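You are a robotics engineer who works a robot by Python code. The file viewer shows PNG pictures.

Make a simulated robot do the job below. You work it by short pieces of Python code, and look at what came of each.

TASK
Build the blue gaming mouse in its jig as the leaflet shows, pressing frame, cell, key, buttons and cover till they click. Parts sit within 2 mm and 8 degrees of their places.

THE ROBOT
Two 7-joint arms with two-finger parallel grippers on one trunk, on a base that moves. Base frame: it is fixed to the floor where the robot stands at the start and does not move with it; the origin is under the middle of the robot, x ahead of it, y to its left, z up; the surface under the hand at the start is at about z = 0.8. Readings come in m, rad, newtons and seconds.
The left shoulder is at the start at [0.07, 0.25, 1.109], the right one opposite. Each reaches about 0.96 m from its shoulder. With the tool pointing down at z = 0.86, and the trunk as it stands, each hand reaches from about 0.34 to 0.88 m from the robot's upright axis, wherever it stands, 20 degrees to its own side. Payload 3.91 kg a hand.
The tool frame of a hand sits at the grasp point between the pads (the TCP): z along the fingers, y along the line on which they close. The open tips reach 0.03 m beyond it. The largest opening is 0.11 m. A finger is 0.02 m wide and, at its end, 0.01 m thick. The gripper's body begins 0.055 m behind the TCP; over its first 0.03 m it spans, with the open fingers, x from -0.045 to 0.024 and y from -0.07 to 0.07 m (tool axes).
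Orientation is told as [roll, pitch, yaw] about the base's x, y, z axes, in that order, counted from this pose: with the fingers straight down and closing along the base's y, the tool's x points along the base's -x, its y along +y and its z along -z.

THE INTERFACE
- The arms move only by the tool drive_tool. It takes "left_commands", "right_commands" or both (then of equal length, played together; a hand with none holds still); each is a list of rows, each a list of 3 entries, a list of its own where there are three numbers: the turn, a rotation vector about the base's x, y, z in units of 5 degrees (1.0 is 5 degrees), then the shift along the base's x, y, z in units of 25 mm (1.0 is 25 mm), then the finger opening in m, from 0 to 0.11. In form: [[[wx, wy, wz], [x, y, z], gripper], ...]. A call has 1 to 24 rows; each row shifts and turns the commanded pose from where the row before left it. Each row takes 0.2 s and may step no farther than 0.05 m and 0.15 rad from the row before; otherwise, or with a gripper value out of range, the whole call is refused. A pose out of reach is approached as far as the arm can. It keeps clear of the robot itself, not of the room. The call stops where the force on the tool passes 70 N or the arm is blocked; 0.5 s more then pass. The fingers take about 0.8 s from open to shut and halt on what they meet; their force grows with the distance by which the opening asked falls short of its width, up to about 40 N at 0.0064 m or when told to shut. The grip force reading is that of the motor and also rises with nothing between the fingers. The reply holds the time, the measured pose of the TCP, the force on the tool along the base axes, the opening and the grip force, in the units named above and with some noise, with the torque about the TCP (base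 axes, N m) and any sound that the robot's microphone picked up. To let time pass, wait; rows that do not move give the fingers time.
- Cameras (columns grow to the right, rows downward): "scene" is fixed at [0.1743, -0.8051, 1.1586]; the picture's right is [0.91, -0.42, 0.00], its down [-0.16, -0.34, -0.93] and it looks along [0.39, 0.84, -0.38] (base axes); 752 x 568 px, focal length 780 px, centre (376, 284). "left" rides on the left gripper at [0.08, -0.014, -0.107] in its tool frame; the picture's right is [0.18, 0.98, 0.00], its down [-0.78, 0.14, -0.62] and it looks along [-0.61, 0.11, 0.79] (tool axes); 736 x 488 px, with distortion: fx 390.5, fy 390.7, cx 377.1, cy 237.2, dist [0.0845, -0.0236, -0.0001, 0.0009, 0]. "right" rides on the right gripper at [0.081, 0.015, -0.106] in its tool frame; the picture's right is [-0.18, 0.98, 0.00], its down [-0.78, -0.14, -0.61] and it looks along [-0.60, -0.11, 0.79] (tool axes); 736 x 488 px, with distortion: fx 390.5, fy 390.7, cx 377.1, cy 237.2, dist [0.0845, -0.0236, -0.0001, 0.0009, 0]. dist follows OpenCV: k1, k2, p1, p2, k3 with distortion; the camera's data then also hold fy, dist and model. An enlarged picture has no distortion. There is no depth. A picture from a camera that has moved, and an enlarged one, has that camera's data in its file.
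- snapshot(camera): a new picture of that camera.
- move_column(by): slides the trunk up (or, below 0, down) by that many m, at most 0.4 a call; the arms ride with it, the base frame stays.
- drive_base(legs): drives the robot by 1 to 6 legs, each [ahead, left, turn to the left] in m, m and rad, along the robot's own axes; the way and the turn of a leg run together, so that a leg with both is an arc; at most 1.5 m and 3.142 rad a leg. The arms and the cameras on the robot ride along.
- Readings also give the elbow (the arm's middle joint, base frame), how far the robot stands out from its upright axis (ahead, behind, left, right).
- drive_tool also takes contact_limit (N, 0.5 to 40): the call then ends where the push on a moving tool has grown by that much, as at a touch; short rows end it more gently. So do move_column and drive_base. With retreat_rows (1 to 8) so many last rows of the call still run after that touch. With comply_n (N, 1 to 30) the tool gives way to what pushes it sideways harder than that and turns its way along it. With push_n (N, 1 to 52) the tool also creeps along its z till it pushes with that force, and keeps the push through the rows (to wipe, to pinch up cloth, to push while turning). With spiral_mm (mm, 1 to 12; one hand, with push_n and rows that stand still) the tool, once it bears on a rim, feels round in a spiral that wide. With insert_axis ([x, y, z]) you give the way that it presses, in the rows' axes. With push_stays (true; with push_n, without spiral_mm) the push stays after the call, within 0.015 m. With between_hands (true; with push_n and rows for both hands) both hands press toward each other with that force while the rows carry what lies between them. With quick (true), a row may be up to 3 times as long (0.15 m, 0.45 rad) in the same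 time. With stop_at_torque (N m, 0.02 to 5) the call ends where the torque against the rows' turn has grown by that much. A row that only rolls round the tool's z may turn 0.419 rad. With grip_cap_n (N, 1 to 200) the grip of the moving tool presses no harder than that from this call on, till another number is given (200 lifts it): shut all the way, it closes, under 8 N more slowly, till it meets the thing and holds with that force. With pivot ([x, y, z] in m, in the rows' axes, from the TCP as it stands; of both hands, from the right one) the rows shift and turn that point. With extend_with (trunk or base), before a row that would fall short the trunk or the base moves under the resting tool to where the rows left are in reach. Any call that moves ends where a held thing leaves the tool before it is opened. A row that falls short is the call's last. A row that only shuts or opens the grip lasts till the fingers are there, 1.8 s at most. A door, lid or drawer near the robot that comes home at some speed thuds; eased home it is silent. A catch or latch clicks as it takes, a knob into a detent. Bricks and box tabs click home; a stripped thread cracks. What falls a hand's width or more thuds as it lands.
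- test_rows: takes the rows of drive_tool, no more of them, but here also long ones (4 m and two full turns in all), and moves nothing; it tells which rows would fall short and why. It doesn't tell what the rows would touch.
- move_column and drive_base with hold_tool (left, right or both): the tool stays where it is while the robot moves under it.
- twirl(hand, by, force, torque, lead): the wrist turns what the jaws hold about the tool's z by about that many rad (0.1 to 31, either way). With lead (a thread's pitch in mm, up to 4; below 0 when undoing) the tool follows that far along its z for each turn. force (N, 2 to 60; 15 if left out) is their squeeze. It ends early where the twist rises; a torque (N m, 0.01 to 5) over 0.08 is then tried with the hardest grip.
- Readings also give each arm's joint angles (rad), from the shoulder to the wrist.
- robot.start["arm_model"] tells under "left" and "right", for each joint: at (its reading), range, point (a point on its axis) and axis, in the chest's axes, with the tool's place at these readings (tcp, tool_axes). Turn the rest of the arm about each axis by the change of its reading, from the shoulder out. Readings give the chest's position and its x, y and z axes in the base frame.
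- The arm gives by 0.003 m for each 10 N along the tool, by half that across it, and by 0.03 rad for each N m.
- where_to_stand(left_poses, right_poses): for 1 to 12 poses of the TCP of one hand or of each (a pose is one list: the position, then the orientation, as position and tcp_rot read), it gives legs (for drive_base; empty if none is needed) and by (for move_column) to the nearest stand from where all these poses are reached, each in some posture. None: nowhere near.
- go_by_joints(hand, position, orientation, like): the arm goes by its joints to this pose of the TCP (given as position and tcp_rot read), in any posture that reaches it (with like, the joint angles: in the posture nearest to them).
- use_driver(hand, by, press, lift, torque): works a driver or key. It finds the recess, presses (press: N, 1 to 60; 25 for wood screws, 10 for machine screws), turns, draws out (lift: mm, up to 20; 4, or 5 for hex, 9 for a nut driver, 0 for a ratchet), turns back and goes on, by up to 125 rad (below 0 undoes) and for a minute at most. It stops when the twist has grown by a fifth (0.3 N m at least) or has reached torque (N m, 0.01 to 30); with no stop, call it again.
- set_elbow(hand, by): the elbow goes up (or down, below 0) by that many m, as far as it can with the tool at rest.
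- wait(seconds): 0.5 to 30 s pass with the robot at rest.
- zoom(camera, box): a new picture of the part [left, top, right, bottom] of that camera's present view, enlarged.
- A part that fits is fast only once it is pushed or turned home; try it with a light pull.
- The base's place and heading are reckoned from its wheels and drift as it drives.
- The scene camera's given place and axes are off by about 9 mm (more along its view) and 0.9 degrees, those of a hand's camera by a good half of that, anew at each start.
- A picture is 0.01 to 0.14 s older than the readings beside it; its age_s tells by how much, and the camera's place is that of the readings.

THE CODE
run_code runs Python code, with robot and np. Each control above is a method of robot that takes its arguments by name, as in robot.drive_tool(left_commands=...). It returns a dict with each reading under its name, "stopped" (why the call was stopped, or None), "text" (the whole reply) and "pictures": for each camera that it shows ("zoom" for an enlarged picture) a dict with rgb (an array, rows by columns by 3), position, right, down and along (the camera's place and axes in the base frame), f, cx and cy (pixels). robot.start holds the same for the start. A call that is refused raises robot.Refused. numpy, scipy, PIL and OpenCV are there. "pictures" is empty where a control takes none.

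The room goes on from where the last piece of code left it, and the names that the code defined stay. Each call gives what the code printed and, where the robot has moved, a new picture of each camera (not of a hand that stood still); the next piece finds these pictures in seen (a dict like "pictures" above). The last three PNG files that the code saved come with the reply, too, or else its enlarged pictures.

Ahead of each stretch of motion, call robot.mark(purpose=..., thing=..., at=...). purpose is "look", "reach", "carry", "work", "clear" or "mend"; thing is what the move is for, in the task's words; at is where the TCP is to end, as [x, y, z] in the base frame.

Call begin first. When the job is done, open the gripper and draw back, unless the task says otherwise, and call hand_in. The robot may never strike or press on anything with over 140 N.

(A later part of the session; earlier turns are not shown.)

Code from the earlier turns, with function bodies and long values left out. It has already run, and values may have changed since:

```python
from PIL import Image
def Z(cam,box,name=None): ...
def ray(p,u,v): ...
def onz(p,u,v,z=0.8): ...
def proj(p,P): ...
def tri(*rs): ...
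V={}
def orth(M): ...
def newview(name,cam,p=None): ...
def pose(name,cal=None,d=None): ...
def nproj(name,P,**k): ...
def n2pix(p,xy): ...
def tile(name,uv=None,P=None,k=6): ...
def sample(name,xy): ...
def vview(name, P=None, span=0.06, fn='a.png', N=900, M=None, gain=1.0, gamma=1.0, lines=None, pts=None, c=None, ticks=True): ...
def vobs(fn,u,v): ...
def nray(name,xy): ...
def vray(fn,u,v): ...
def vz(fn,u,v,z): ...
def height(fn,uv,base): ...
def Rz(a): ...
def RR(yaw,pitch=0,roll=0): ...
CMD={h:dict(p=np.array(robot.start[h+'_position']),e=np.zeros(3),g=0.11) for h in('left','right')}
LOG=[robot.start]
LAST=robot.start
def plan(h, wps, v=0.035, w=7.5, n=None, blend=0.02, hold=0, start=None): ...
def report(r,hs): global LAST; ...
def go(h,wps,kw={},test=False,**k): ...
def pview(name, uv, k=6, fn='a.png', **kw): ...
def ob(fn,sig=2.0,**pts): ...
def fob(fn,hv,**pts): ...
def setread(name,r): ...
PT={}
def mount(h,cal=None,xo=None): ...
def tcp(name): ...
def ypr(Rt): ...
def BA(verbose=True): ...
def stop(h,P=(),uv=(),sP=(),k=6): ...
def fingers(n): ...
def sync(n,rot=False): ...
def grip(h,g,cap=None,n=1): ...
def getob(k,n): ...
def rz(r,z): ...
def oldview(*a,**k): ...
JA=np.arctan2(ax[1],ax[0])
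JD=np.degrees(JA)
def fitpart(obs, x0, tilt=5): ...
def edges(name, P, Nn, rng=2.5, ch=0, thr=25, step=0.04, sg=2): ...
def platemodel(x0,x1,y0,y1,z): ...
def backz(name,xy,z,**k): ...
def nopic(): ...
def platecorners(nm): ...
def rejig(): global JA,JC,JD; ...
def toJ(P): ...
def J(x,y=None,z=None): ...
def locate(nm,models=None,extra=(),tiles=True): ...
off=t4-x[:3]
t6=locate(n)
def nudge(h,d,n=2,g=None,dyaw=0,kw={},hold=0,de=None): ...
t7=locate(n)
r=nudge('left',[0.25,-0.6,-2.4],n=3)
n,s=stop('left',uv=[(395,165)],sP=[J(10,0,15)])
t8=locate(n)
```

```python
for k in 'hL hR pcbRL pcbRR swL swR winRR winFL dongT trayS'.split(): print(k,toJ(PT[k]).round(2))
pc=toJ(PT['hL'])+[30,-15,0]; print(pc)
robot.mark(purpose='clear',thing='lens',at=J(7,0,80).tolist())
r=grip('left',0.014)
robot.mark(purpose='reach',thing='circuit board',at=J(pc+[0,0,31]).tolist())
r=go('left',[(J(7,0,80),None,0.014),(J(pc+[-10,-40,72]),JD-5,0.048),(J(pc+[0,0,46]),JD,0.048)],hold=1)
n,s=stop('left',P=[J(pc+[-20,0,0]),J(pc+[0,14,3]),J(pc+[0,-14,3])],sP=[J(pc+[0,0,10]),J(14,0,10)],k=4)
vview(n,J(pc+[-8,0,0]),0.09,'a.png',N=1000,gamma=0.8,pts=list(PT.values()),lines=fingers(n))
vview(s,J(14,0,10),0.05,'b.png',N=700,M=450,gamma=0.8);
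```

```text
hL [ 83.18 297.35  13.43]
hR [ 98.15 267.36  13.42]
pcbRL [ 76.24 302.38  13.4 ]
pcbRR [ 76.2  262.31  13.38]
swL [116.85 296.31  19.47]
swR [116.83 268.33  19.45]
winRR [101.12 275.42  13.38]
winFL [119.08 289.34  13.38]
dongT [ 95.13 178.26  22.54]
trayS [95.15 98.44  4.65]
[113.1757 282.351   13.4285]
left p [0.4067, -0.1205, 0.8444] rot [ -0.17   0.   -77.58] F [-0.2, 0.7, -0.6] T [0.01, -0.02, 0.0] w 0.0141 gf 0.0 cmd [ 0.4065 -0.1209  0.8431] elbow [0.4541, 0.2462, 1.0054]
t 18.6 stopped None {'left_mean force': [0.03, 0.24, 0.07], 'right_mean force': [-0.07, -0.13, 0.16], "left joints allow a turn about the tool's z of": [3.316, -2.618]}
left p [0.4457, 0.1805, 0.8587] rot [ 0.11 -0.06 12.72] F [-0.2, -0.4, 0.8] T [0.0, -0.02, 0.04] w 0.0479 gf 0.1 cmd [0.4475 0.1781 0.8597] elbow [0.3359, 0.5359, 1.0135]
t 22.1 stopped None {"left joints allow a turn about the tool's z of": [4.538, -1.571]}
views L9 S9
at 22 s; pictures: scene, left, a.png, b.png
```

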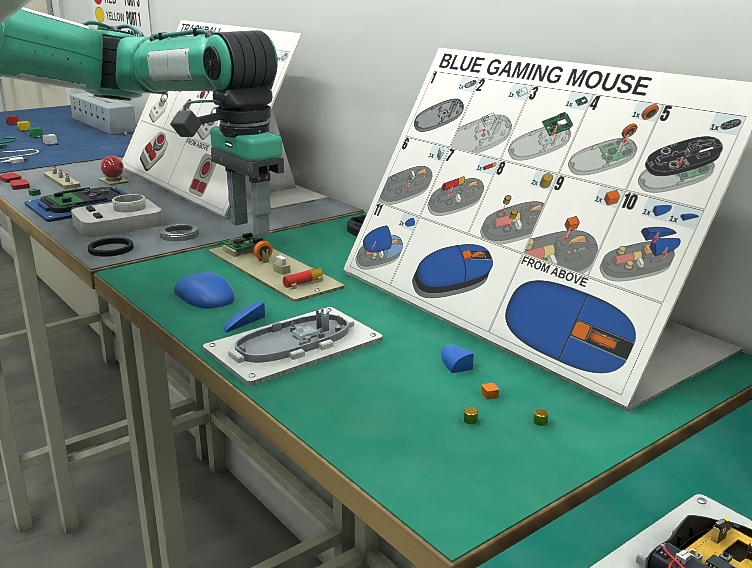

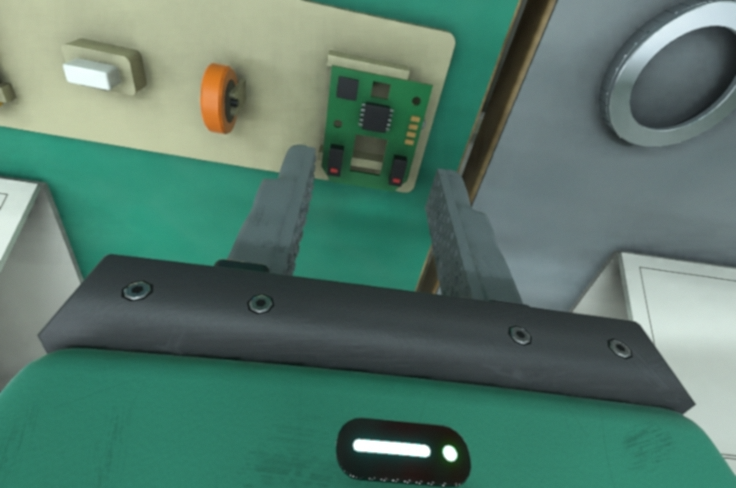

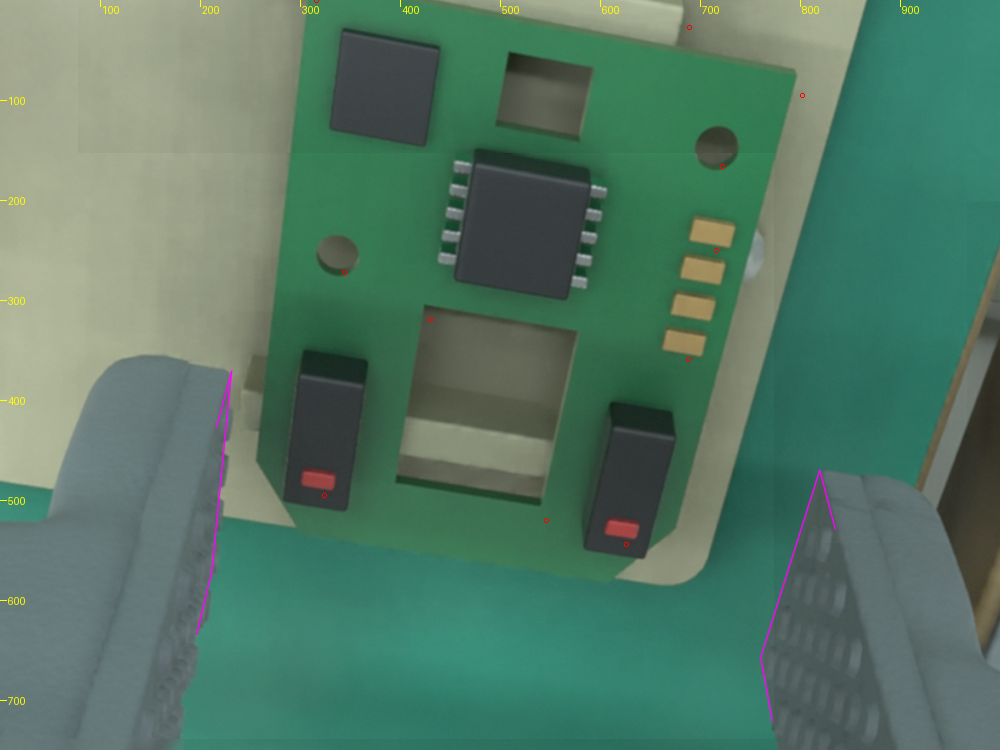

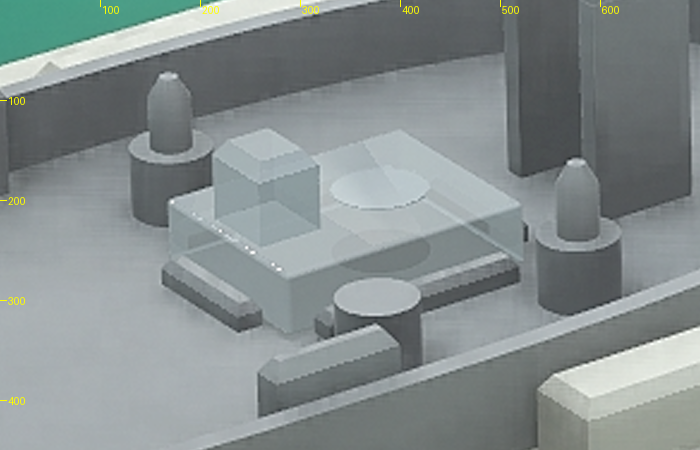

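```python
ob('a.png',hL=(717,148.5),hR=(337.5,255.5),pcbRL=(797,75),swL=(622,529.5),swR=(319,481),pad1=(712,234),pad4=(684,344),winRR=(425,304.5),winFL=(541,505.5))
fob('a.png',n,A=(232,371),B=(820,470))
BA(False); rejig(); print('tcpJ',toJ(tcp(n)[0]),ypr(Rz(-JA)@tcp(n)[1]),'cmdJ',toJ(CMD['left']['p']))
for k in 'hL hR dongT trayS hole pinL'.split(): print(k,toJ(PT[k]).round(2))
for uv in[(130,80),(368,80),(368,200)]: tile(n,uv,k=3)
tile(n,(222,98));tile(n,(100,70))
tx=toJ(PT['trayS'])[0]
TR=dict(x0=tx-35,x1=tx+35,y0=90.5,y1=310.5,z=3.6)
def traymodel(x0,x1,y0,y1,z):
    P=[];N=[]
    for x in np.arange(x0+6,x1-6,1.0): P+=[[x,y0,z],[x,y1,z]];N+=[[0,-1,0],[0,1,0]]
    for y in np.arange(y0+6,y1-6,2.0): P+=[[x0,y,z],[x1,y,z]];N+=[[-1,0,0],[1,0,0]]
    return np.array(P),np.array(N,float)
P,N=traymodel(**TR)
for nm in('L1','S0',n):
    ok,xy,t,c=edges(nm,J(P),N@Rz(JA).T,rng=4); ok&=c[:,0]>110; Q=toJ(backz(nm,xy,J(0,0,TR['z'])[2]))
    for nn,a in(([0,-1,0],1),([0,1,0],1),([-1,0,0],0),([1,0,0],0)):
        m=ok&(N==nn).all(1)
        if m.sum()<5: continue
        m&=abs(Q[:,a]-np.median(Q[m,a]))<0.6
        if m.sum()>4: print(nm,nn,m.sum(),Q[m,a].mean().round(2),np.polyfit(Q[m,1-a],Q[m,a],1)[0].round(4))
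vview(n,J(tx,222,20),0.045,'a.png',N=600,M=600,gamma=0.8);
# leaflet stands
def sray(nm,u,v): q=ray(V[nm]['p'],u,v)[1]@V[nm]['R']; return nray(nm,q[:2]/q[2])
b=toJ(rz(sray('S1',225,217),.8)); bb=toJ(rz(sray('S1',326,199),.8)); o,d=sray('S1',298,32); oj=toJ(o); dj=d@Rz(JA); print('neighbour leaflet',b,bb,oj+dj*(b[1]-oj[1])/dj[1])
b=toJ(rz(sray('S1',344,272),.8)); o,d=sray('S1',440,48); dj=d@Rz(JA); print('own leaflet',b,oj+dj*(b[1]-oj[1])/dj[1],toJ(rz(sray('S1',628,408),.8)),toJ(rz(sray('S1',744,350),.8)))
print('elbows',[toJ(r['left_elbow']).round(0) for r in (LOG[2],LOG[5],LOG[-1])],toJ([0.44,0.39,1.02]))
```

```text
BA rms 0.39 bad [] finger [0.3 0.2 1.1 0.5 0.3 0.5 0.6 0.5 0.3 1.2 0.3 1.4 0.2 0.7 0.8 0.4 0.4 0.7 0.3 1.7 0.2 0.5 0.2 0.3 0.1 0.1]
[ 0.3987 -0.1223  0.8052] 12.629830403245768 [[-79.0, 48.08, 4.98], [-79.06, -48.08, 5.02], [79.06, -48.05, 5.01], [79.0, 48.05, 4.99]]
tcpJ [112.4475 284.9387  58.9292] [ 0.0947 -0.0621  0.1995] cmdJ [113.335  282.3902  59.5197]
hL [ 83.1  297.25  13.44]
hR [ 98.09 267.26  13.43]
dongT [ 95.08 178.18  22.56]
trayS [95.1  98.37  4.68]
hole [16.99  0.08  7.07]
pinL [ 8.99 15.07 17.62]
L1 [0, -1, 0] 58 91.84 0.0003
L1 [0, 1, 0] 58 308.13 -0.0001
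L1 [-1, 0, 0] 104 58.99 -0.0
L1 [1, 0, 0] 104 131.2 -0.0002
S0 [0, -1, 0] 58 92.67 -0.001
S0 [0, 1, 0] 23 308.84 -0.0004
S0 [-1, 0, 0] 104 59.29 -0.0003
S0 [1, 0, 0] 73 131.46 -0.0003
L9 [0, 1, 0] 49 308.31 0.0008
L9 [-1, 0, 0] 21 59.03 -0.0005
L9 [1, 0, 0] 61 131.37 -0.0014
neighbour leaflet [154.1733 440.8718  -0.1611] [336.0514 430.4648  -0.1611] [298.2887 440.8718 266.4238]
own leaflet [161.3869 137.0623  -0.1611] [313.1645 137.0623 264.1331] [ 164.3786 -282.7246   -0.1611] [ 352.9863 -286.4568   -0.1611]
elbows [array([ 85., 662., 240.]), array([142., 341., 220.]), array([ 83., 656., 213.])] [152.313  490.859  219.8389]
at 22 s; pictures: a.png
```

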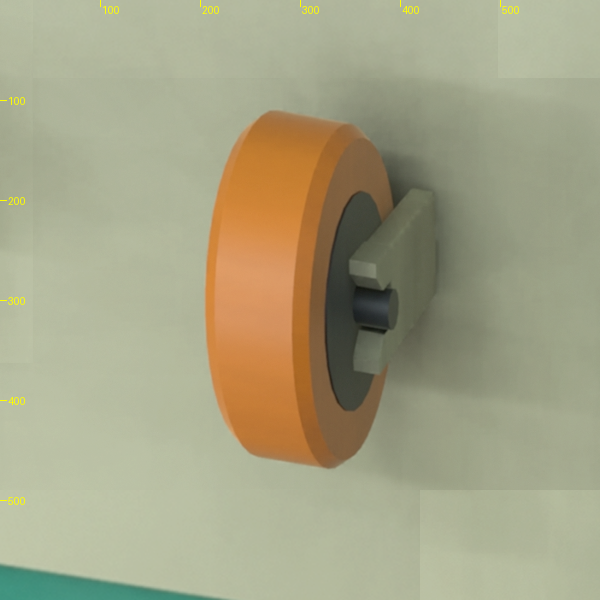

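```python
TR=dict(x0=59.07,x1=131.2,y0=92.0,y1=308.15,z=3.95)
TM=[traymodel(**TR)+(dict(),lambda c:c[:,0]>100)]
r=go('left',[(J(113.3,281.7,45.0),None,None)],n=4)
n,s=stop('left'); t=locate(n,TM)
if abs(t[1]-282.25)<1.5 and 43.8<t[2]<45.9:
    r=grip('left',0.0,cap=15)
    n,s=stop('left',P=[J(pc+[-22,0,0]),J(pc+[0,0,3])],sP=[J(pc+[-10,0,5])],k=4)
    vview(n,J(pc+[-12,0,0]),0.09,'a.png',N=800,gamma=0.8,pts=list(PT.values()))
else: nopic()
```

```text
left p [0.447, 0.1796, 0.846] rot [ 0.23 -0.17 12.61] F [-0.2, 0.1, -0.4] T [-0.03, 0.01, -0.02] w 0.0479 gf 0.2 cmd [0.4477 0.1774 0.8452] elbow [0.3351, 0.5357, 1.0095]
t 23.2 stopped None {"left joints allow a turn about the tool's z of": [4.538, -1.571]}
views L10 S10
L10 edges 116 / 116 xy [87. 29.] rms 0.02 tcpJ [112.08 284.04  46.87] yprJ [-0.02 -0.05  0.24] tcp-read [-1.  -0.2  1. ]
at 23 s; pictures: scene, left, n.png
```

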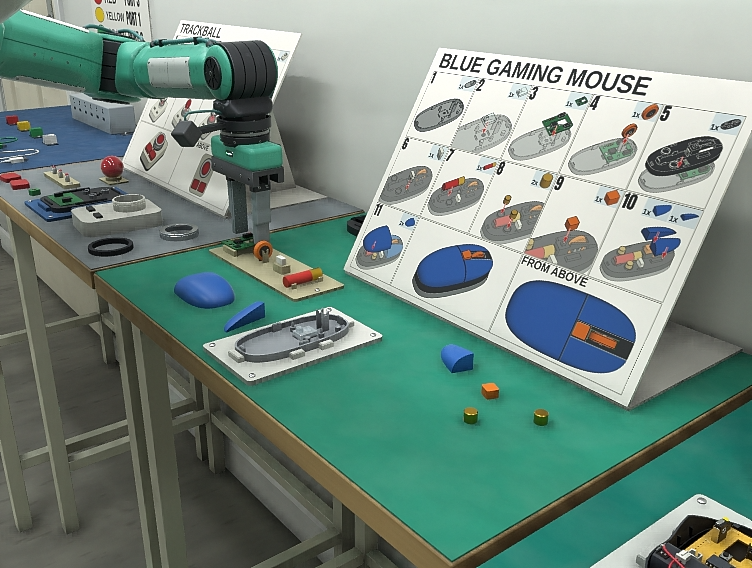

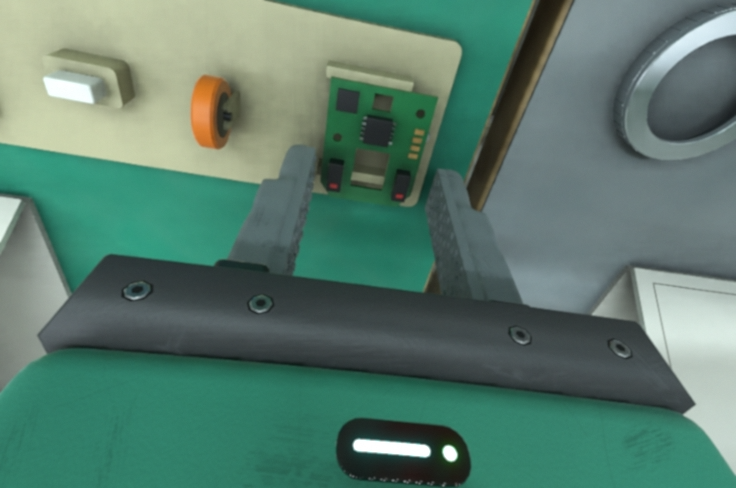

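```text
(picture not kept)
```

```python
sync(n)
r=go('left',[(J(112.8,282.3,44.7),None,None)],n=2)
n,s=stop('left'); t=locate(n,TM)
if abs(t[1]-282.25)<1.5 and 43.6<t[2]<45.9:
    r=grip('left',0.0,cap=15)
    n,s=stop('left',P=[J(pc+[-22,0,0]),J(pc+[0,0,3])],sP=[J(pc+[-10,0,5])],k=4); t=locate(n,TM)
    vview(n,J(pc+[-14,0,0]),0.09,'a.png',N=800,gamma=0.8,pts=list(PT.values()))
else: nopic()
```

```text
left p [0.4483, 0.177, 0.844] rot [ 0.23 -0.06 12.61] F [0.3, 0.7, -0.2] T [0.02, 0.01, -0.03] w 0.0479 gf 0.0 cmd [0.447  0.1778 0.8449] elbow [0.3373, 0.5294, 1.0044]
t 23.9 stopped None {"left joints allow a turn about the tool's z of": [4.538, -1.571]}
views L11 S11
L11 edges 118 / 118 xy [87. 31.] rms 0.019 tcpJ [112.61 281.83  43.71] yprJ [-0.01 -0.02  0.27] tcp-read [-1.3  0.3 -0.1]
left p [0.4482, 0.1772, 0.8442] rot [ 0.11 -0.17 12.61] F [-0.5, -0.5, 2.1] T [-0.04, -0.04, 0.01] w 0.0334 gf 12.1 cmd [0.447  0.1778 0.8449] elbow [0.3345, 0.5306, 1.0051]
t 25.6 stopped None {'left_mean force': [0.05, 0.01, 0.41], 'right_mean force': [0.07, -0.23, 0.01], "left joints allow a turn about the tool's z of": [4.538, -1.571]}
views L12 S12
L12 edges 116 / 116 xy [88. 28.] rms 0.024 tcpJ [112.58 282.15  43.93] yprJ [-0.   -0.14  0.15] tcp-read [-1.3  0.5 -0.1]
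at 26 s; pictures: scene, left, a.png
```

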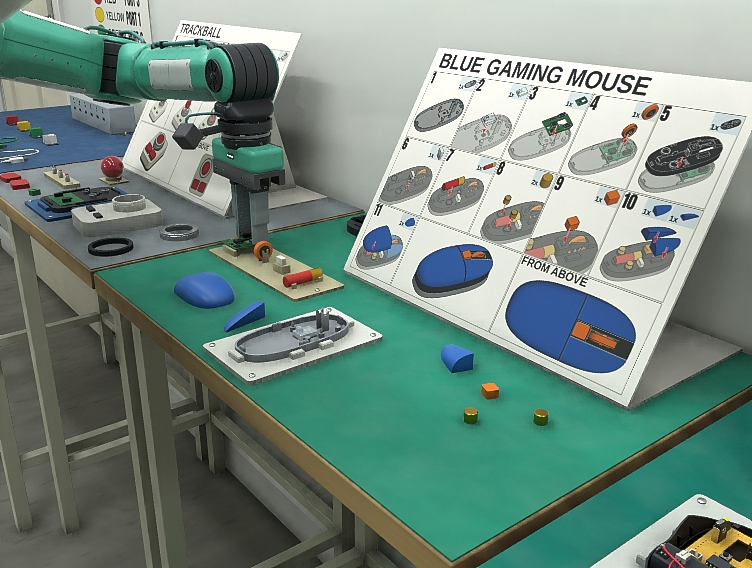

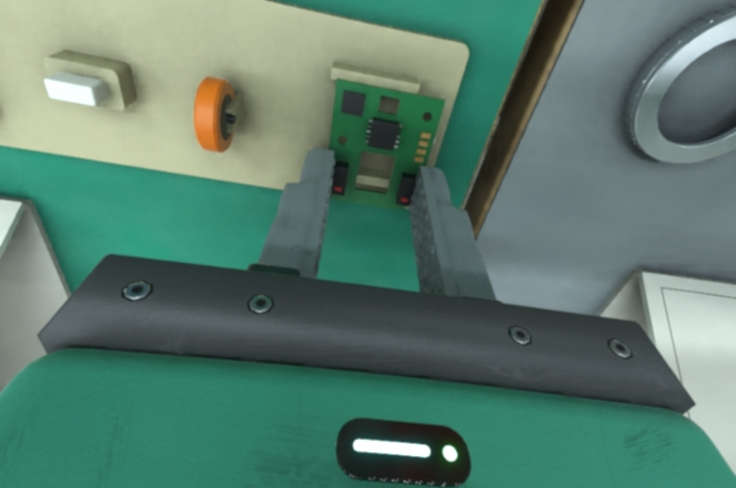

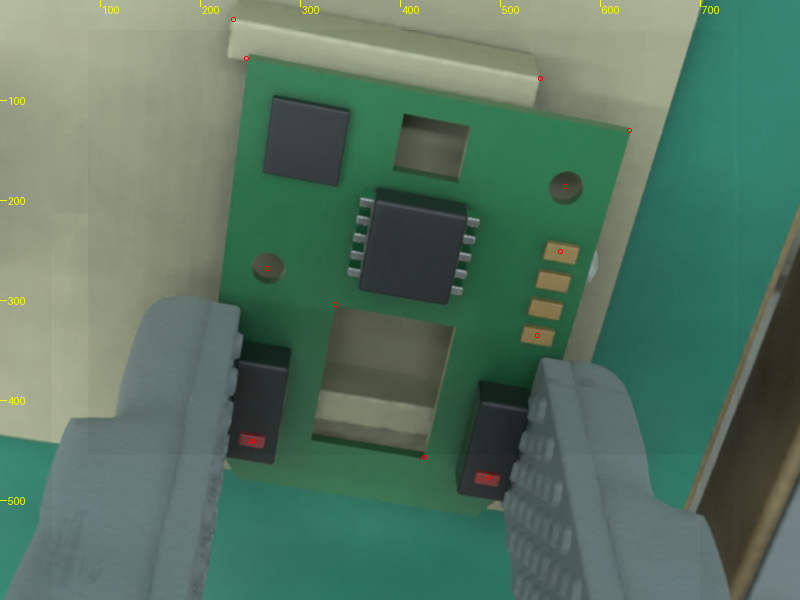

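```python
robot.mark(purpose='carry',thing='circuit board',at=J(38.5,0,44.1).tolist())
r=go('left',[(J(112,282,88),None,None),(J(42,20,88),None,None),(J(38.5,0,68),None,None)],hold=1)
n,s=stop('left',uv=[(385,115),(375,175)],sP=[J(25,0,30)],k=4); t=locate(n)
pview(n,(382,145),6,'a.png',N=900,M=900,gamma=0.8)
vview(s,J(27,0,28),0.085,'b.png',N=900,M=600,gamma=0.8);
```

```text
left p [0.4353, -0.1134, 0.8665] rot [ 0.11  0.06 12.72] F [0.5, 0.2, -0.3] T [0.01, 0.03, -0.02] w 0.0334 gf 11.8 cmd [ 0.4363 -0.1139  0.8682] elbow [0.4579, 0.254, 1.0125]
t 29.0 stopped None {"left joints allow a turn about the tool's z of": [4.887, -1.222]}
views L13 S13
L13 edges 112 / 112 xy [23. 89.] rms 0.018 tcpJ [37.77  0.94 66.21] yprJ [0.06 0.11 0.19] tcp-read [ 0.1  0.3 -0.1]
at 29 s; pictures: scene, left, a.png, b.png
```

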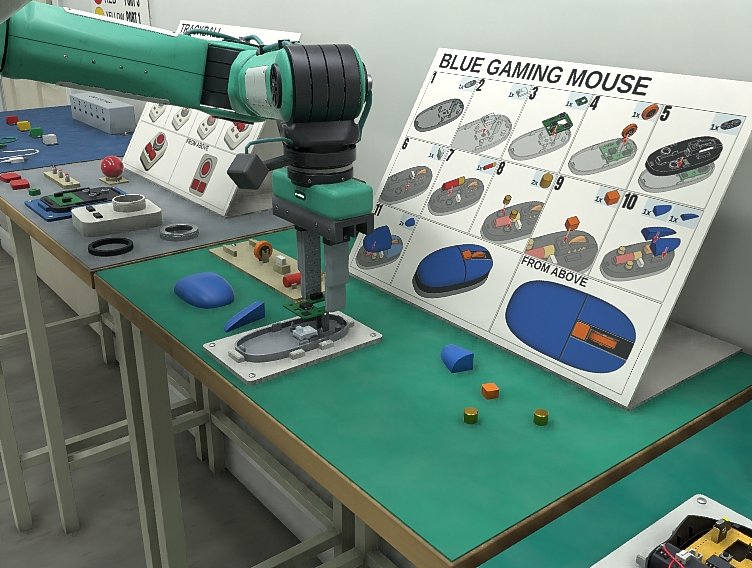

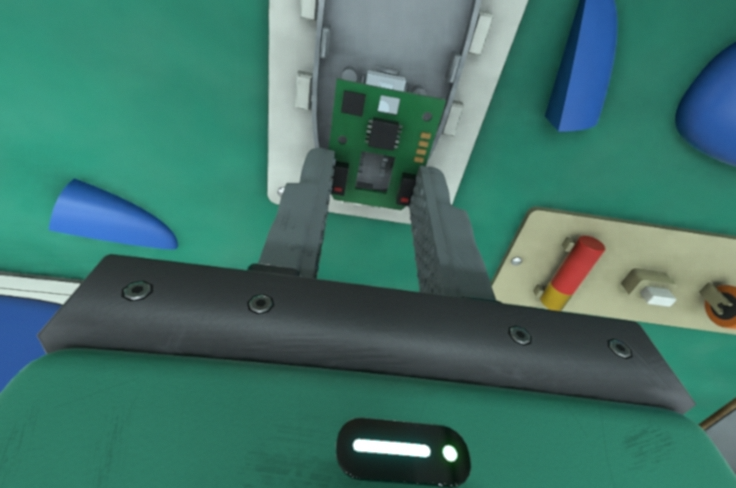

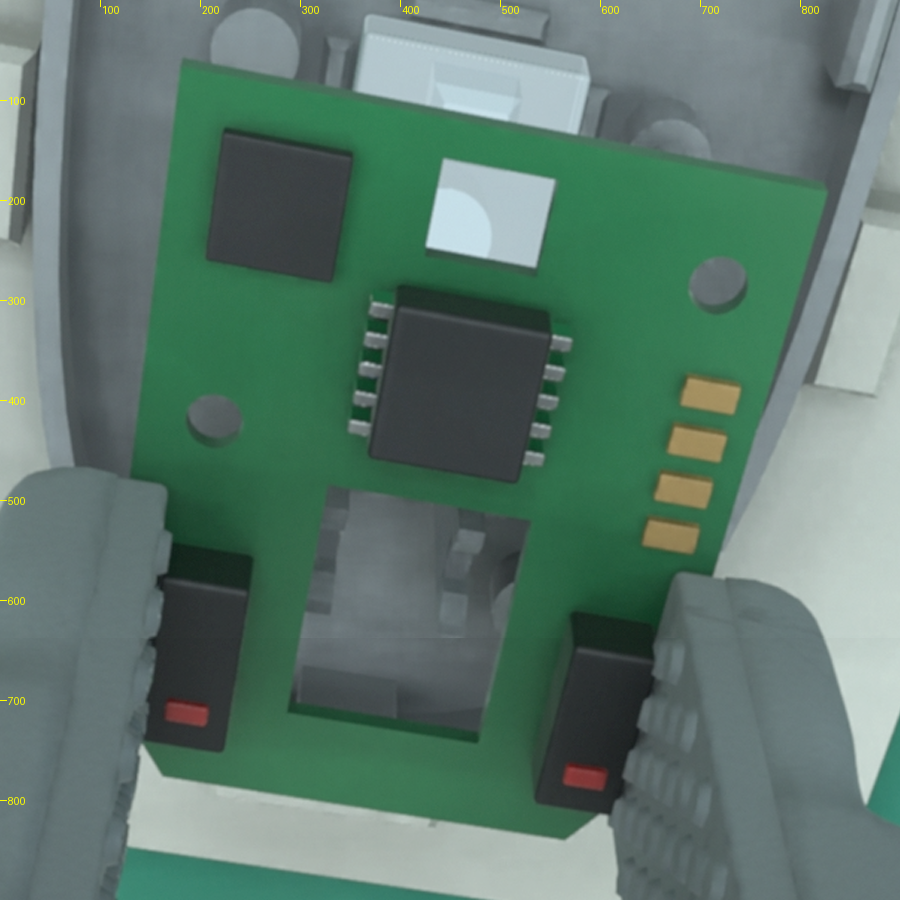

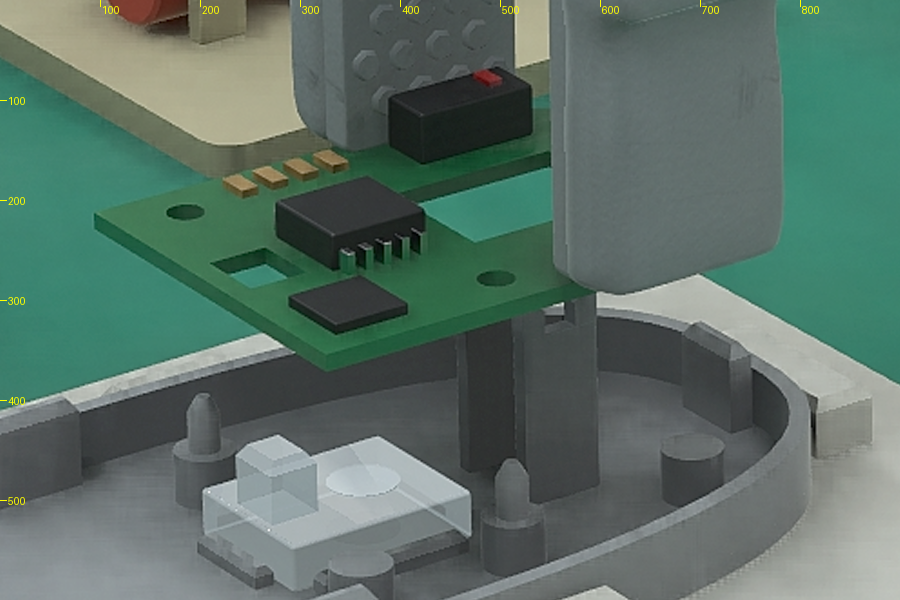

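```python
def T2(a,b): 
    P,e=tri(vray(*a),vray(*b)); return toJ(P).round(2),e[0]
hl=T2(('a.png',718,285.5),('b.png',185,212));hr=T2(('a.png',215,421),('b.png',496,278));sw=T2(('a.png',585,779),('b.png',487,75));print(hl,hr,sw)
for uv in[(580,45),(580,105),(85,215),(145,222),(700,80),(700,140),(575,275)]: tile(n,uv)
off=t-(hl[0]-[9,15.05,0]+hr[0]-[24,-14.95,0])/2; print(off)
tg=off+[0,0,13.65]
sync(n)
r=go('left',[(J(tg+[-0.2,0.2,8]),None,None)],n=4,hold=1)
n,s=stop('left',sP=[J(25,0,20)]); t=locate(n); print('to go',tg-t)
vview(s,J(22,0,18),0.06,'b.png',N=700,M=450,gamma=0.8);
```

```text
(array([ 8.05, 15.98, 36.58]), 0.0) (array([ 23.01, -13.89,  36.21]), 0.0) (array([41.72, 14.89, 42.39]), 0.0)
[38.7429 -0.0516 29.8191]
left p [0.4391, -0.1159, 0.8515] rot [ 0.11  0.06 12.72] F [0.1, 0.5, 0.7] T [0.03, 0.0, 0.02] w 0.0334 gf 12.6 cmd [ 0.4363 -0.1137  0.8516] elbow [0.4566, 0.2541, 1.0129]
t 30.2 stopped None {"left joints allow a turn about the tool's z of": [4.887, -1.222]}
views L14 S14
L14 edges 110 / 110 xy [22. 88.] rms 0.021 tcpJ [40.93 -2.62 50.92] yprJ [0.04 0.12 0.15] tcp-read [ 0.1  0.  -0.4]
to go [-2.1847  2.5711 -7.4474]
at 30 s; pictures: scene, left, b.png
```

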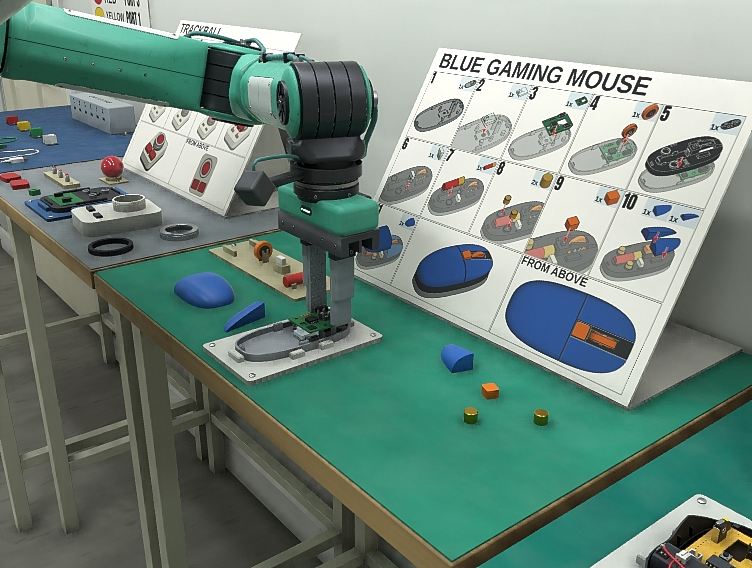

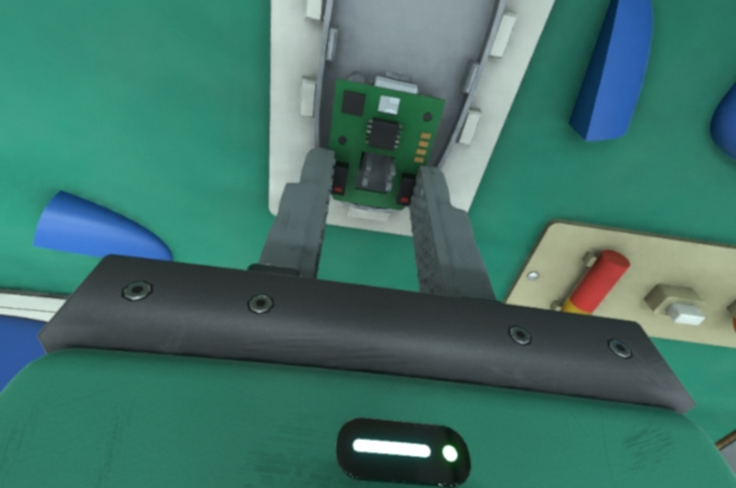

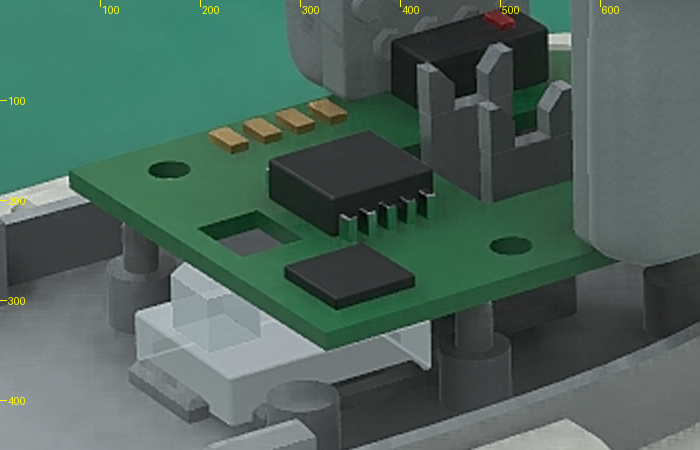

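```python
print(toJ(vz('b.png',169,170,J(0,0,t[2]-29.65)[2])),toJ(vz('b.png',511,246,J(0,0,t[2]-30.0)[2])))
def step(h,target,n=2,models=None,sP=(),uv=(),P=(),k=6,kw={},e=None,g=None,hold=0):
    # one measured step: from the last located view to target (jig frame, mm)
    global CUR
    sync(CUR); r=go(h,[(J(target),e,g)],n=n,kw=kw,hold=hold)
    n_,s_=stop(h,sP=sP,uv=uv,P=P,k=k); t=locate(n_,models); CUR=n_; print('miss',(t-np.array(target)).round(2)); return n_,s_,t
CUR=n
n,s,t=step('left',tg+[0,0,6.4],sP=[J(25,0,20)],uv=[(385,125)],k=5)
pview(n,(382,145),6,'a.png',N=900,M=900,gamma=0.8)
Image.open('a.png').crop((0,0,900,520)).save('a.png')
vview(s,J(22,0,18),0.06,'b.png',N=700,M=450,gamma=0.8);
```

```text
[12.0743 12.9357 21.2665] [ 26.9934 -17.1528  20.9165]
left p [0.437, -0.1128, 0.8511] rot [ 0.11  0.17 12.49] F [0.4, -0.3, 0.1] T [-0.03, 0.0, 0.01] w 0.0334 gf 11.5 cmd [ 0.4365 -0.1139  0.85  ] elbow [0.4592, 0.2568, 1.0128]
t 31.1 stopped None {"left joints allow a turn about the tool's z of": [4.887, -1.222]}
views L15 S15
L15 edges 112 / 112 xy [24. 88.] rms 0.02 tcpJ [38.97  0.58 51.06] yprJ [0.02 0.2  0.17] tcp-read [-0.4 -0.4  0.1]
miss [0.22 0.63 1.19]
at 31 s; pictures: scene, a.png, b.png
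```

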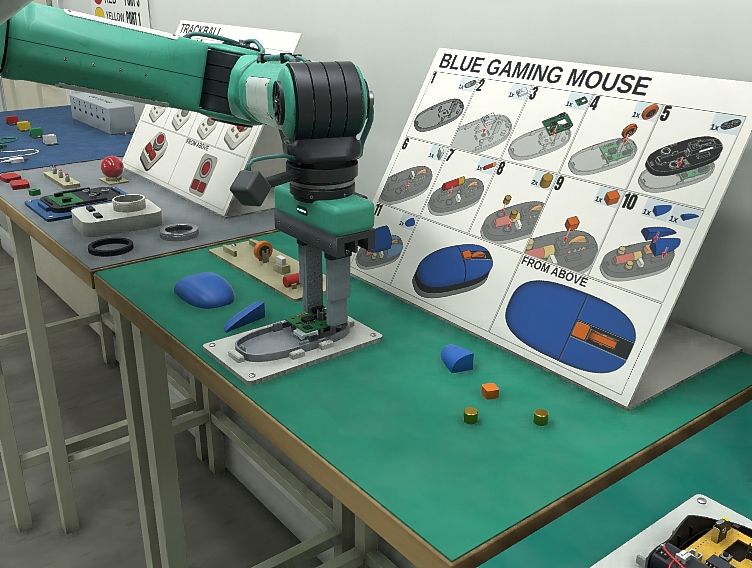

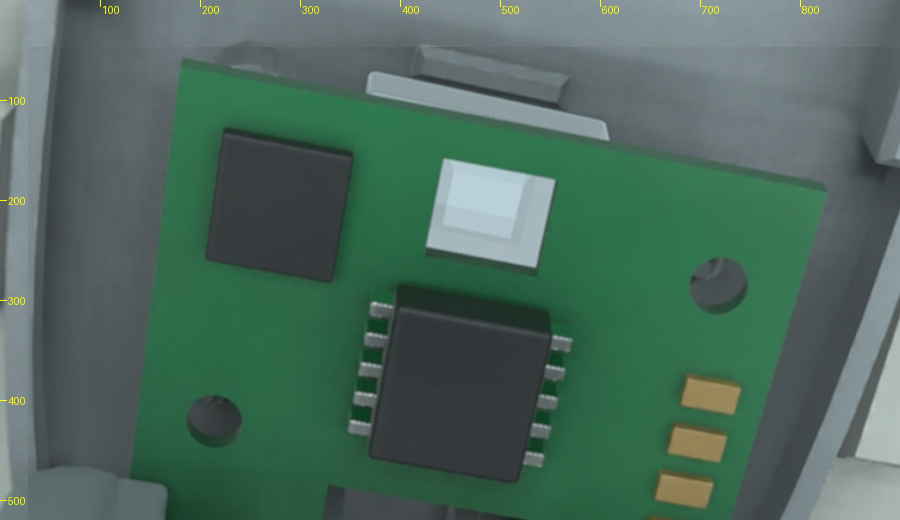

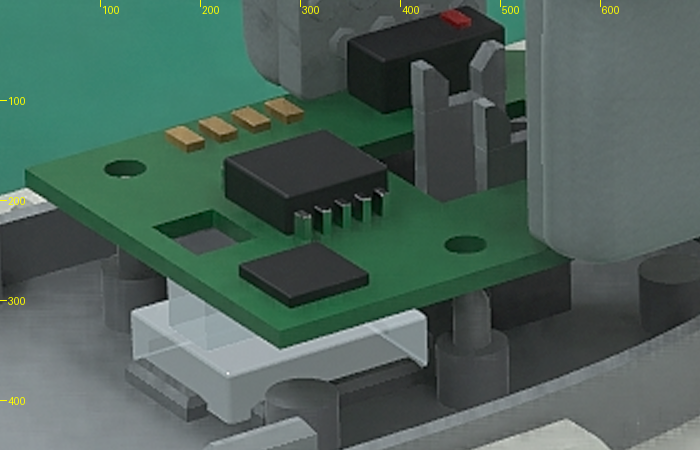

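```python
n,s,t=step('left',tg+[0,0.1,3.6])
if np.abs(t-tg)[:2].max()<1.1 and abs(LAST['left_force'][2])<5:
    n,s,t=step('left',tg+[0,0,0.1],sP=[J(25,0,20)],uv=[(385,125)],k=5)
else: n,s=stop('left',sP=[J(25,0,20)],uv=[(385,125)],k=5)
pview(n,(382,145),6,'a.png',N=900,M=900,gamma=0.8)
Image.open('a.png').crop((0,0,900,520)).save('a.png')
vview(s,J(22,0,15),0.06,'b.png',N=700,M=450,gamma=0.8);
```

```text
left p [0.4365, -0.1146, 0.8466] rot [ 0.23  0.06 12.49] F [-0.3, -0.2, 0.0] T [0.07, 0.0, -0.01] w 0.0334 gf 12.1 cmd [ 0.4365 -0.1138  0.8472] elbow [0.4567, 0.255, 1.0072]
t 31.8 stopped None {"left joints allow a turn about the tool's z of": [4.887, -1.222]}
views L16 S16
L16 edges 111 / 111 xy [23. 88.] rms 0.023 tcpJ [38.3  -0.97 46.52] yprJ [0.03 0.16 0.24] tcp-read [-0.2 -0.3  0.1]
miss [-0.44 -1.02 -0.55]
left p [0.4363, -0.1139, 0.8447] rot [ 0.11  0.17 12.61] F [0.0, 0.2, 0.2] T [-0.02, -0.02, 0.02] w 0.0334 gf 11.9 cmd [ 0.4365 -0.1139  0.8437] elbow [0.4583, 0.2563, 1.0085]
t 32.5 stopped None {"left joints allow a turn about the tool's z of": [4.887, -1.222]}
views L17 S17
L17 edges 109 / 109 xy [22. 87.] rms 0.024 tcpJ [38.96 -0.5  44.36] yprJ [0.04 0.16 0.16] tcp-read [ 0.5 -0.4 -0.2]
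miss [ 0.22 -0.45  0.79]
at 32 s; pictures: scene, left, a.png, b.png
```

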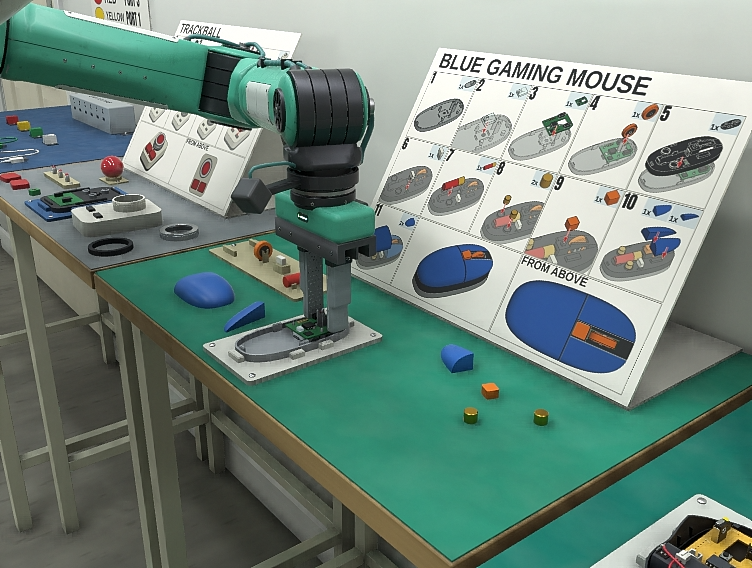

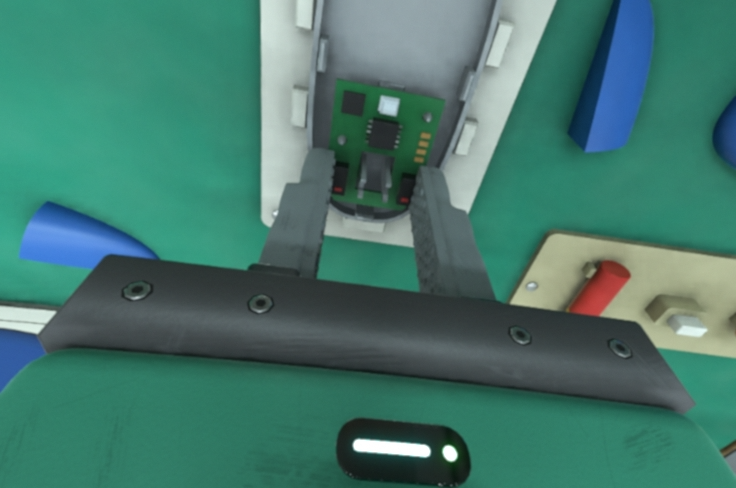

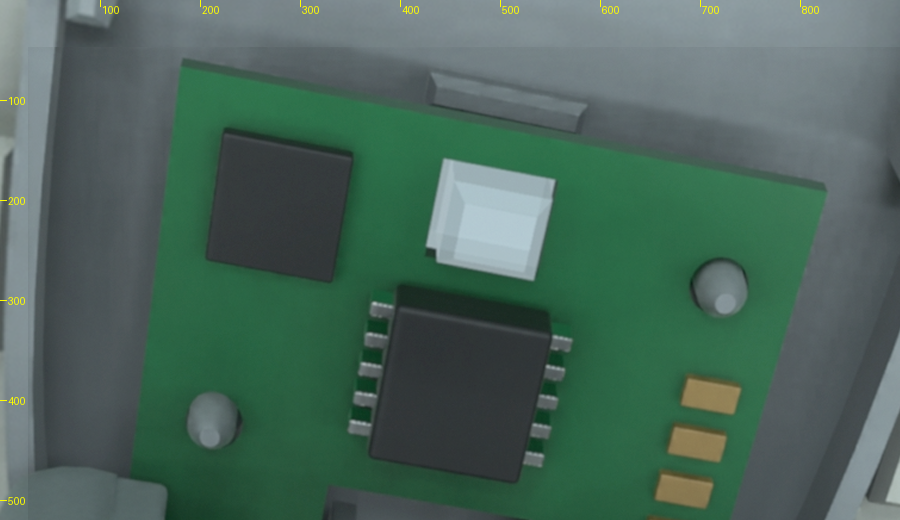

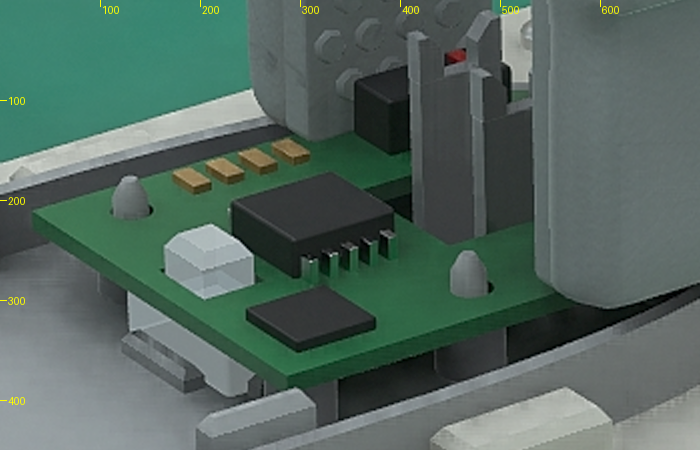

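```python
def circ(c,r,ax,n=60):
    a=np.linspace(0,2*np.pi,n); u,v=[np.eye(3)[i] for i in range(3) if i!=ax]; return J(np.array(c)+r*(np.outer(np.cos(a),u)+np.outer(np.sin(a),v)))
def hcat(fns,out):
    I=[Image.open(f) for f in fns]; O=Image.new('RGB',(sum(i.width for i in I),max(i.height for i in I))); x=0
    for i in I: O.paste(i,(x,0)); x+=i.width
    O.save(out)
def onplane(r,ax,val):
    o,d=r; o=toJ(o); d=d@Rz(JA); return o+d*(val-o[ax])/d[ax]
wc=np.array([95.1,221.2,17.0])
ln=[circ(wc+[0,3.5,0],7.5,1),circ(wc-[0,3.5,0],7.5,1),(circ(wc+[0,2.6,0],12,1),(0,255,255)),(circ(wc-[0,2.6,0],12,1),(0,255,255))]
for i,nm in enumerate(('L9','L1','S0')): vview(nm,J(wc),0.036,f'/tmp/{i}.jpg',N=450,M=500,gamma=0.8,lines=ln)
hcat([f'/tmp/{i}.jpg' for i in range(3)],'a.png')
```

```text
at 32 s; pictures: a.png
```

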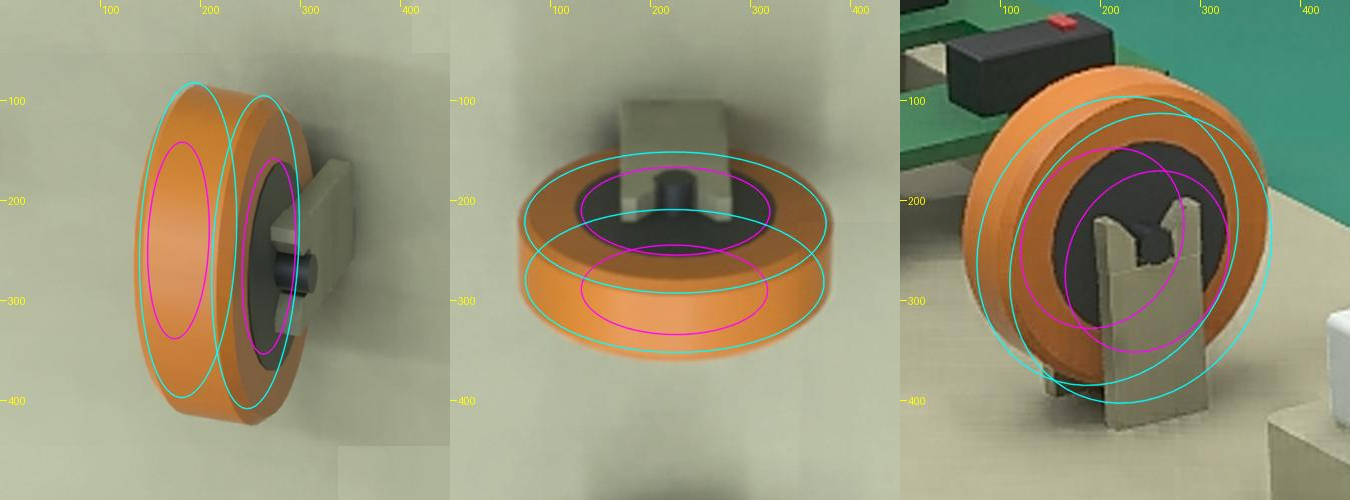

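```python
wc=np.array([95.1,222.2,18.6])
r=nudge('left',[0,0.1,-0.7],n=1)
robot.mark(purpose='clear',thing='circuit board',at=J(39,0,80).tolist())
r=grip('left',0.046)
robot.mark(purpose='reach',thing='wheel',at=J(wc+[0,0,35]).tolist())
r=go('left',[(J(39,0,84),None,0.046),(J(wc+[-5,-20,66]),None,0.026),(J(wc+[0,0,39]),None,0.026)])
n,s=stop('left',P=[J(wc)],sP=[J(25,0,15)]); t=locate(n,TM); CUR=n
ln=[circ(wc+[0,3.5,0],7.5,1),(circ(wc+[0,2.6,0],12.5,1),(0,255,255)),(circ(wc-[0,2.6,0],12.5,1),(0,255,255))]
vview(n,J(wc),0.05,'/tmp/0.jpg',N=500,M=450,gamma=0.8,lines=ln)
vview(s,J(27,0,15),0.075,'/tmp/1.jpg',N=800,M=450,gamma=0.8,pts=J([[2.05,20.1,13.63],[2.05,-19.95,13.63],[42.7,14.05,19.7],[42.7,-13.95,19.7]]));hcat(['/tmp/0.jpg','/tmp/1.jpg'],'a.png')
```

```text
left p [0.4363, -0.1141, 0.8445] rot [ 0.11  0.06 12.61] F [0.3, 0.9, 2.3] T [0.0, -0.03, 0.01] w 0.0334 gf 11.8 cmd [ 0.4365 -0.1138  0.843 ] elbow [0.4583, 0.2563, 1.0085]
t 32.8 stopped None {"left joints allow a turn about the tool's z of": [4.887, -1.222]}
left p [0.4375, -0.1141, 0.8424] rot [ 0.11  0.06 12.61] F [-0.7, 0.0, -0.1] T [0.01, 0.0, 0.03] w 0.0462 gf 0.0 cmd [ 0.4365 -0.1138  0.843 ] elbow [0.4566, 0.2555, 1.0047]
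t 33.5 stopped None {'left_mean force': [0.0, -0.04, 0.77], 'right_mean force': [-0.22, 0.07, -0.16], "left joints allow a turn about the tool's z of": [4.887, -1.222]}
left p [0.4423, 0.1174, 0.8568] rot [ 0.06 -0.29 12.66] F [0.2, 0.2, -0.2] T [0.02, 0.03, 0.0] w 0.0273 gf 0.2 cmd [0.4429 0.1153 0.8578] elbow [0.3835, 0.4833, 1.0192]
t 35.9 stopped None {"left joints allow a turn about the tool's z of": [4.712, -1.396]}
views L18 S18
L18 edges 297 / 297 xy [175. 122.] rms 0.018 tcpJ [ 95.36 224.37  56.77] yprJ [-0.04 -0.15  0.12] tcp-read [0.4 0.1 0.1]
at 36 s; pictures: scene, left, a.png
```

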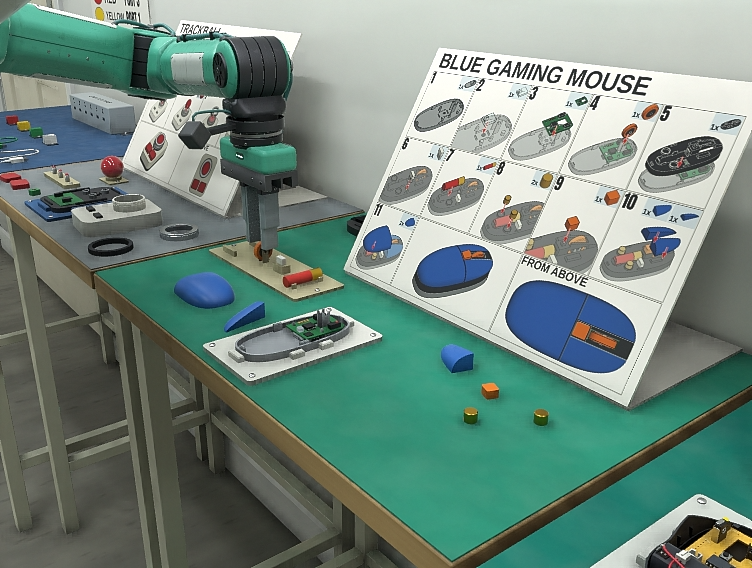

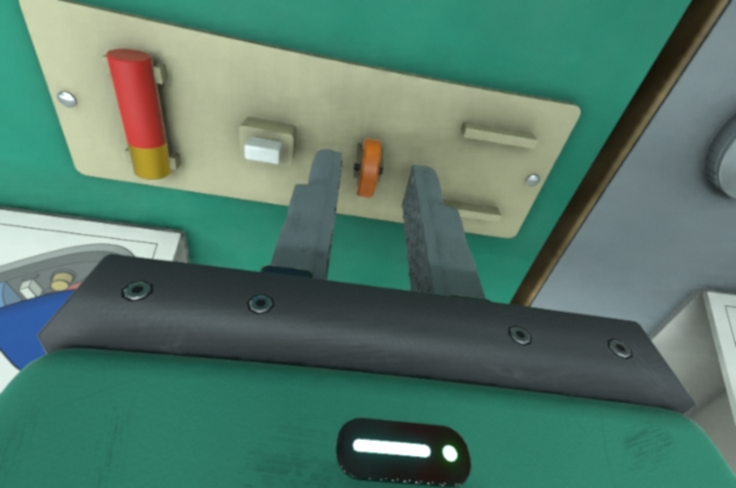

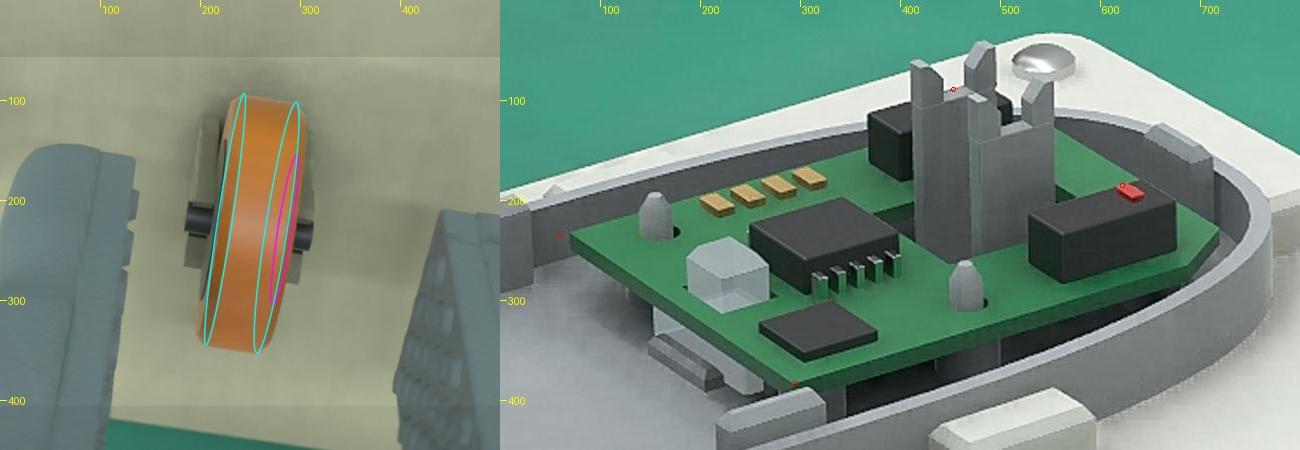

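```python
tile(n,P=PT['dongT']);tile(n,(140,85));tile(n,(150,150))
n,s,t=step('left',wc+[0,0,34.5])
if abs(t[1]-wc[1])<1.1 and t[2]>51.6:
    r=grip('left',0.0,cap=15)
    robot.mark(purpose='carry',thing='wheel',at=J(36,0,60.7).tolist())
    if 0.004<r['left_gripper_width']<0.008:
        r=go('left',[(J(wc+[0,0,50]),None,None),(J(wc+[0,-3,68]),None,None),(J(39,15,88),None,None),(J(36,0,78),None,None)])
n,s=stop('left',uv=[(375,170)],sP=[J(36,0,35)]); t=locate(n); CUR=n
w2=t-[0,0,34.5]
ln=[circ(w2-[0,3.5,0],7.7,1),(circ(w2+[0,2.6,0],12.5,1),(0,255,255)),(circ(w2-[0,2.6,0],12.5,1),(0,255,255))]
vview(n,J(w2),0.05,'/tmp/0.jpg',N=500,M=600,gamma=0.8,lines=ln)
vview(s,J(w2-[0,0,5]),0.045,'/tmp/1.jpg',N=600,M=600,gamma=0.8,lines=ln);hcat(['/tmp/0.jpg','/tmp/1.jpg'],'a.png')
```

```text
left p [0.4419, 0.1142, 0.8532] rot [ 0.06 -0.29 12.66] F [1.0, -0.2, 0.0] T [0.01, -0.02, 0.02] w 0.0273 gf 0.0 cmd [0.4429 0.1153 0.8533] elbow [0.3834, 0.4786, 1.0157]
t 36.6 stopped None {"left joints allow a turn about the tool's z of": [4.712, -1.396]}
views L19 S19
L19 edges 0 / 0 xy [0. 0.] rms 0 tcpJ [ 94.06 221.02  53.36] yprJ [ 0.08 -0.23  0.07] tcp-read [ 0.3 -0.2  0.3]
miss [-1.04 -1.18  0.26]
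views L20 S20
L20 edges 0 / 0 xy [0. 0.] rms 0 tcpJ [ 94.06 221.02  53.36] yprJ [ 0.08 -0.23  0.07] tcp-read [ 0.3 -0.2  0.3]
at 37 s; pictures: scene, left, a.png
```

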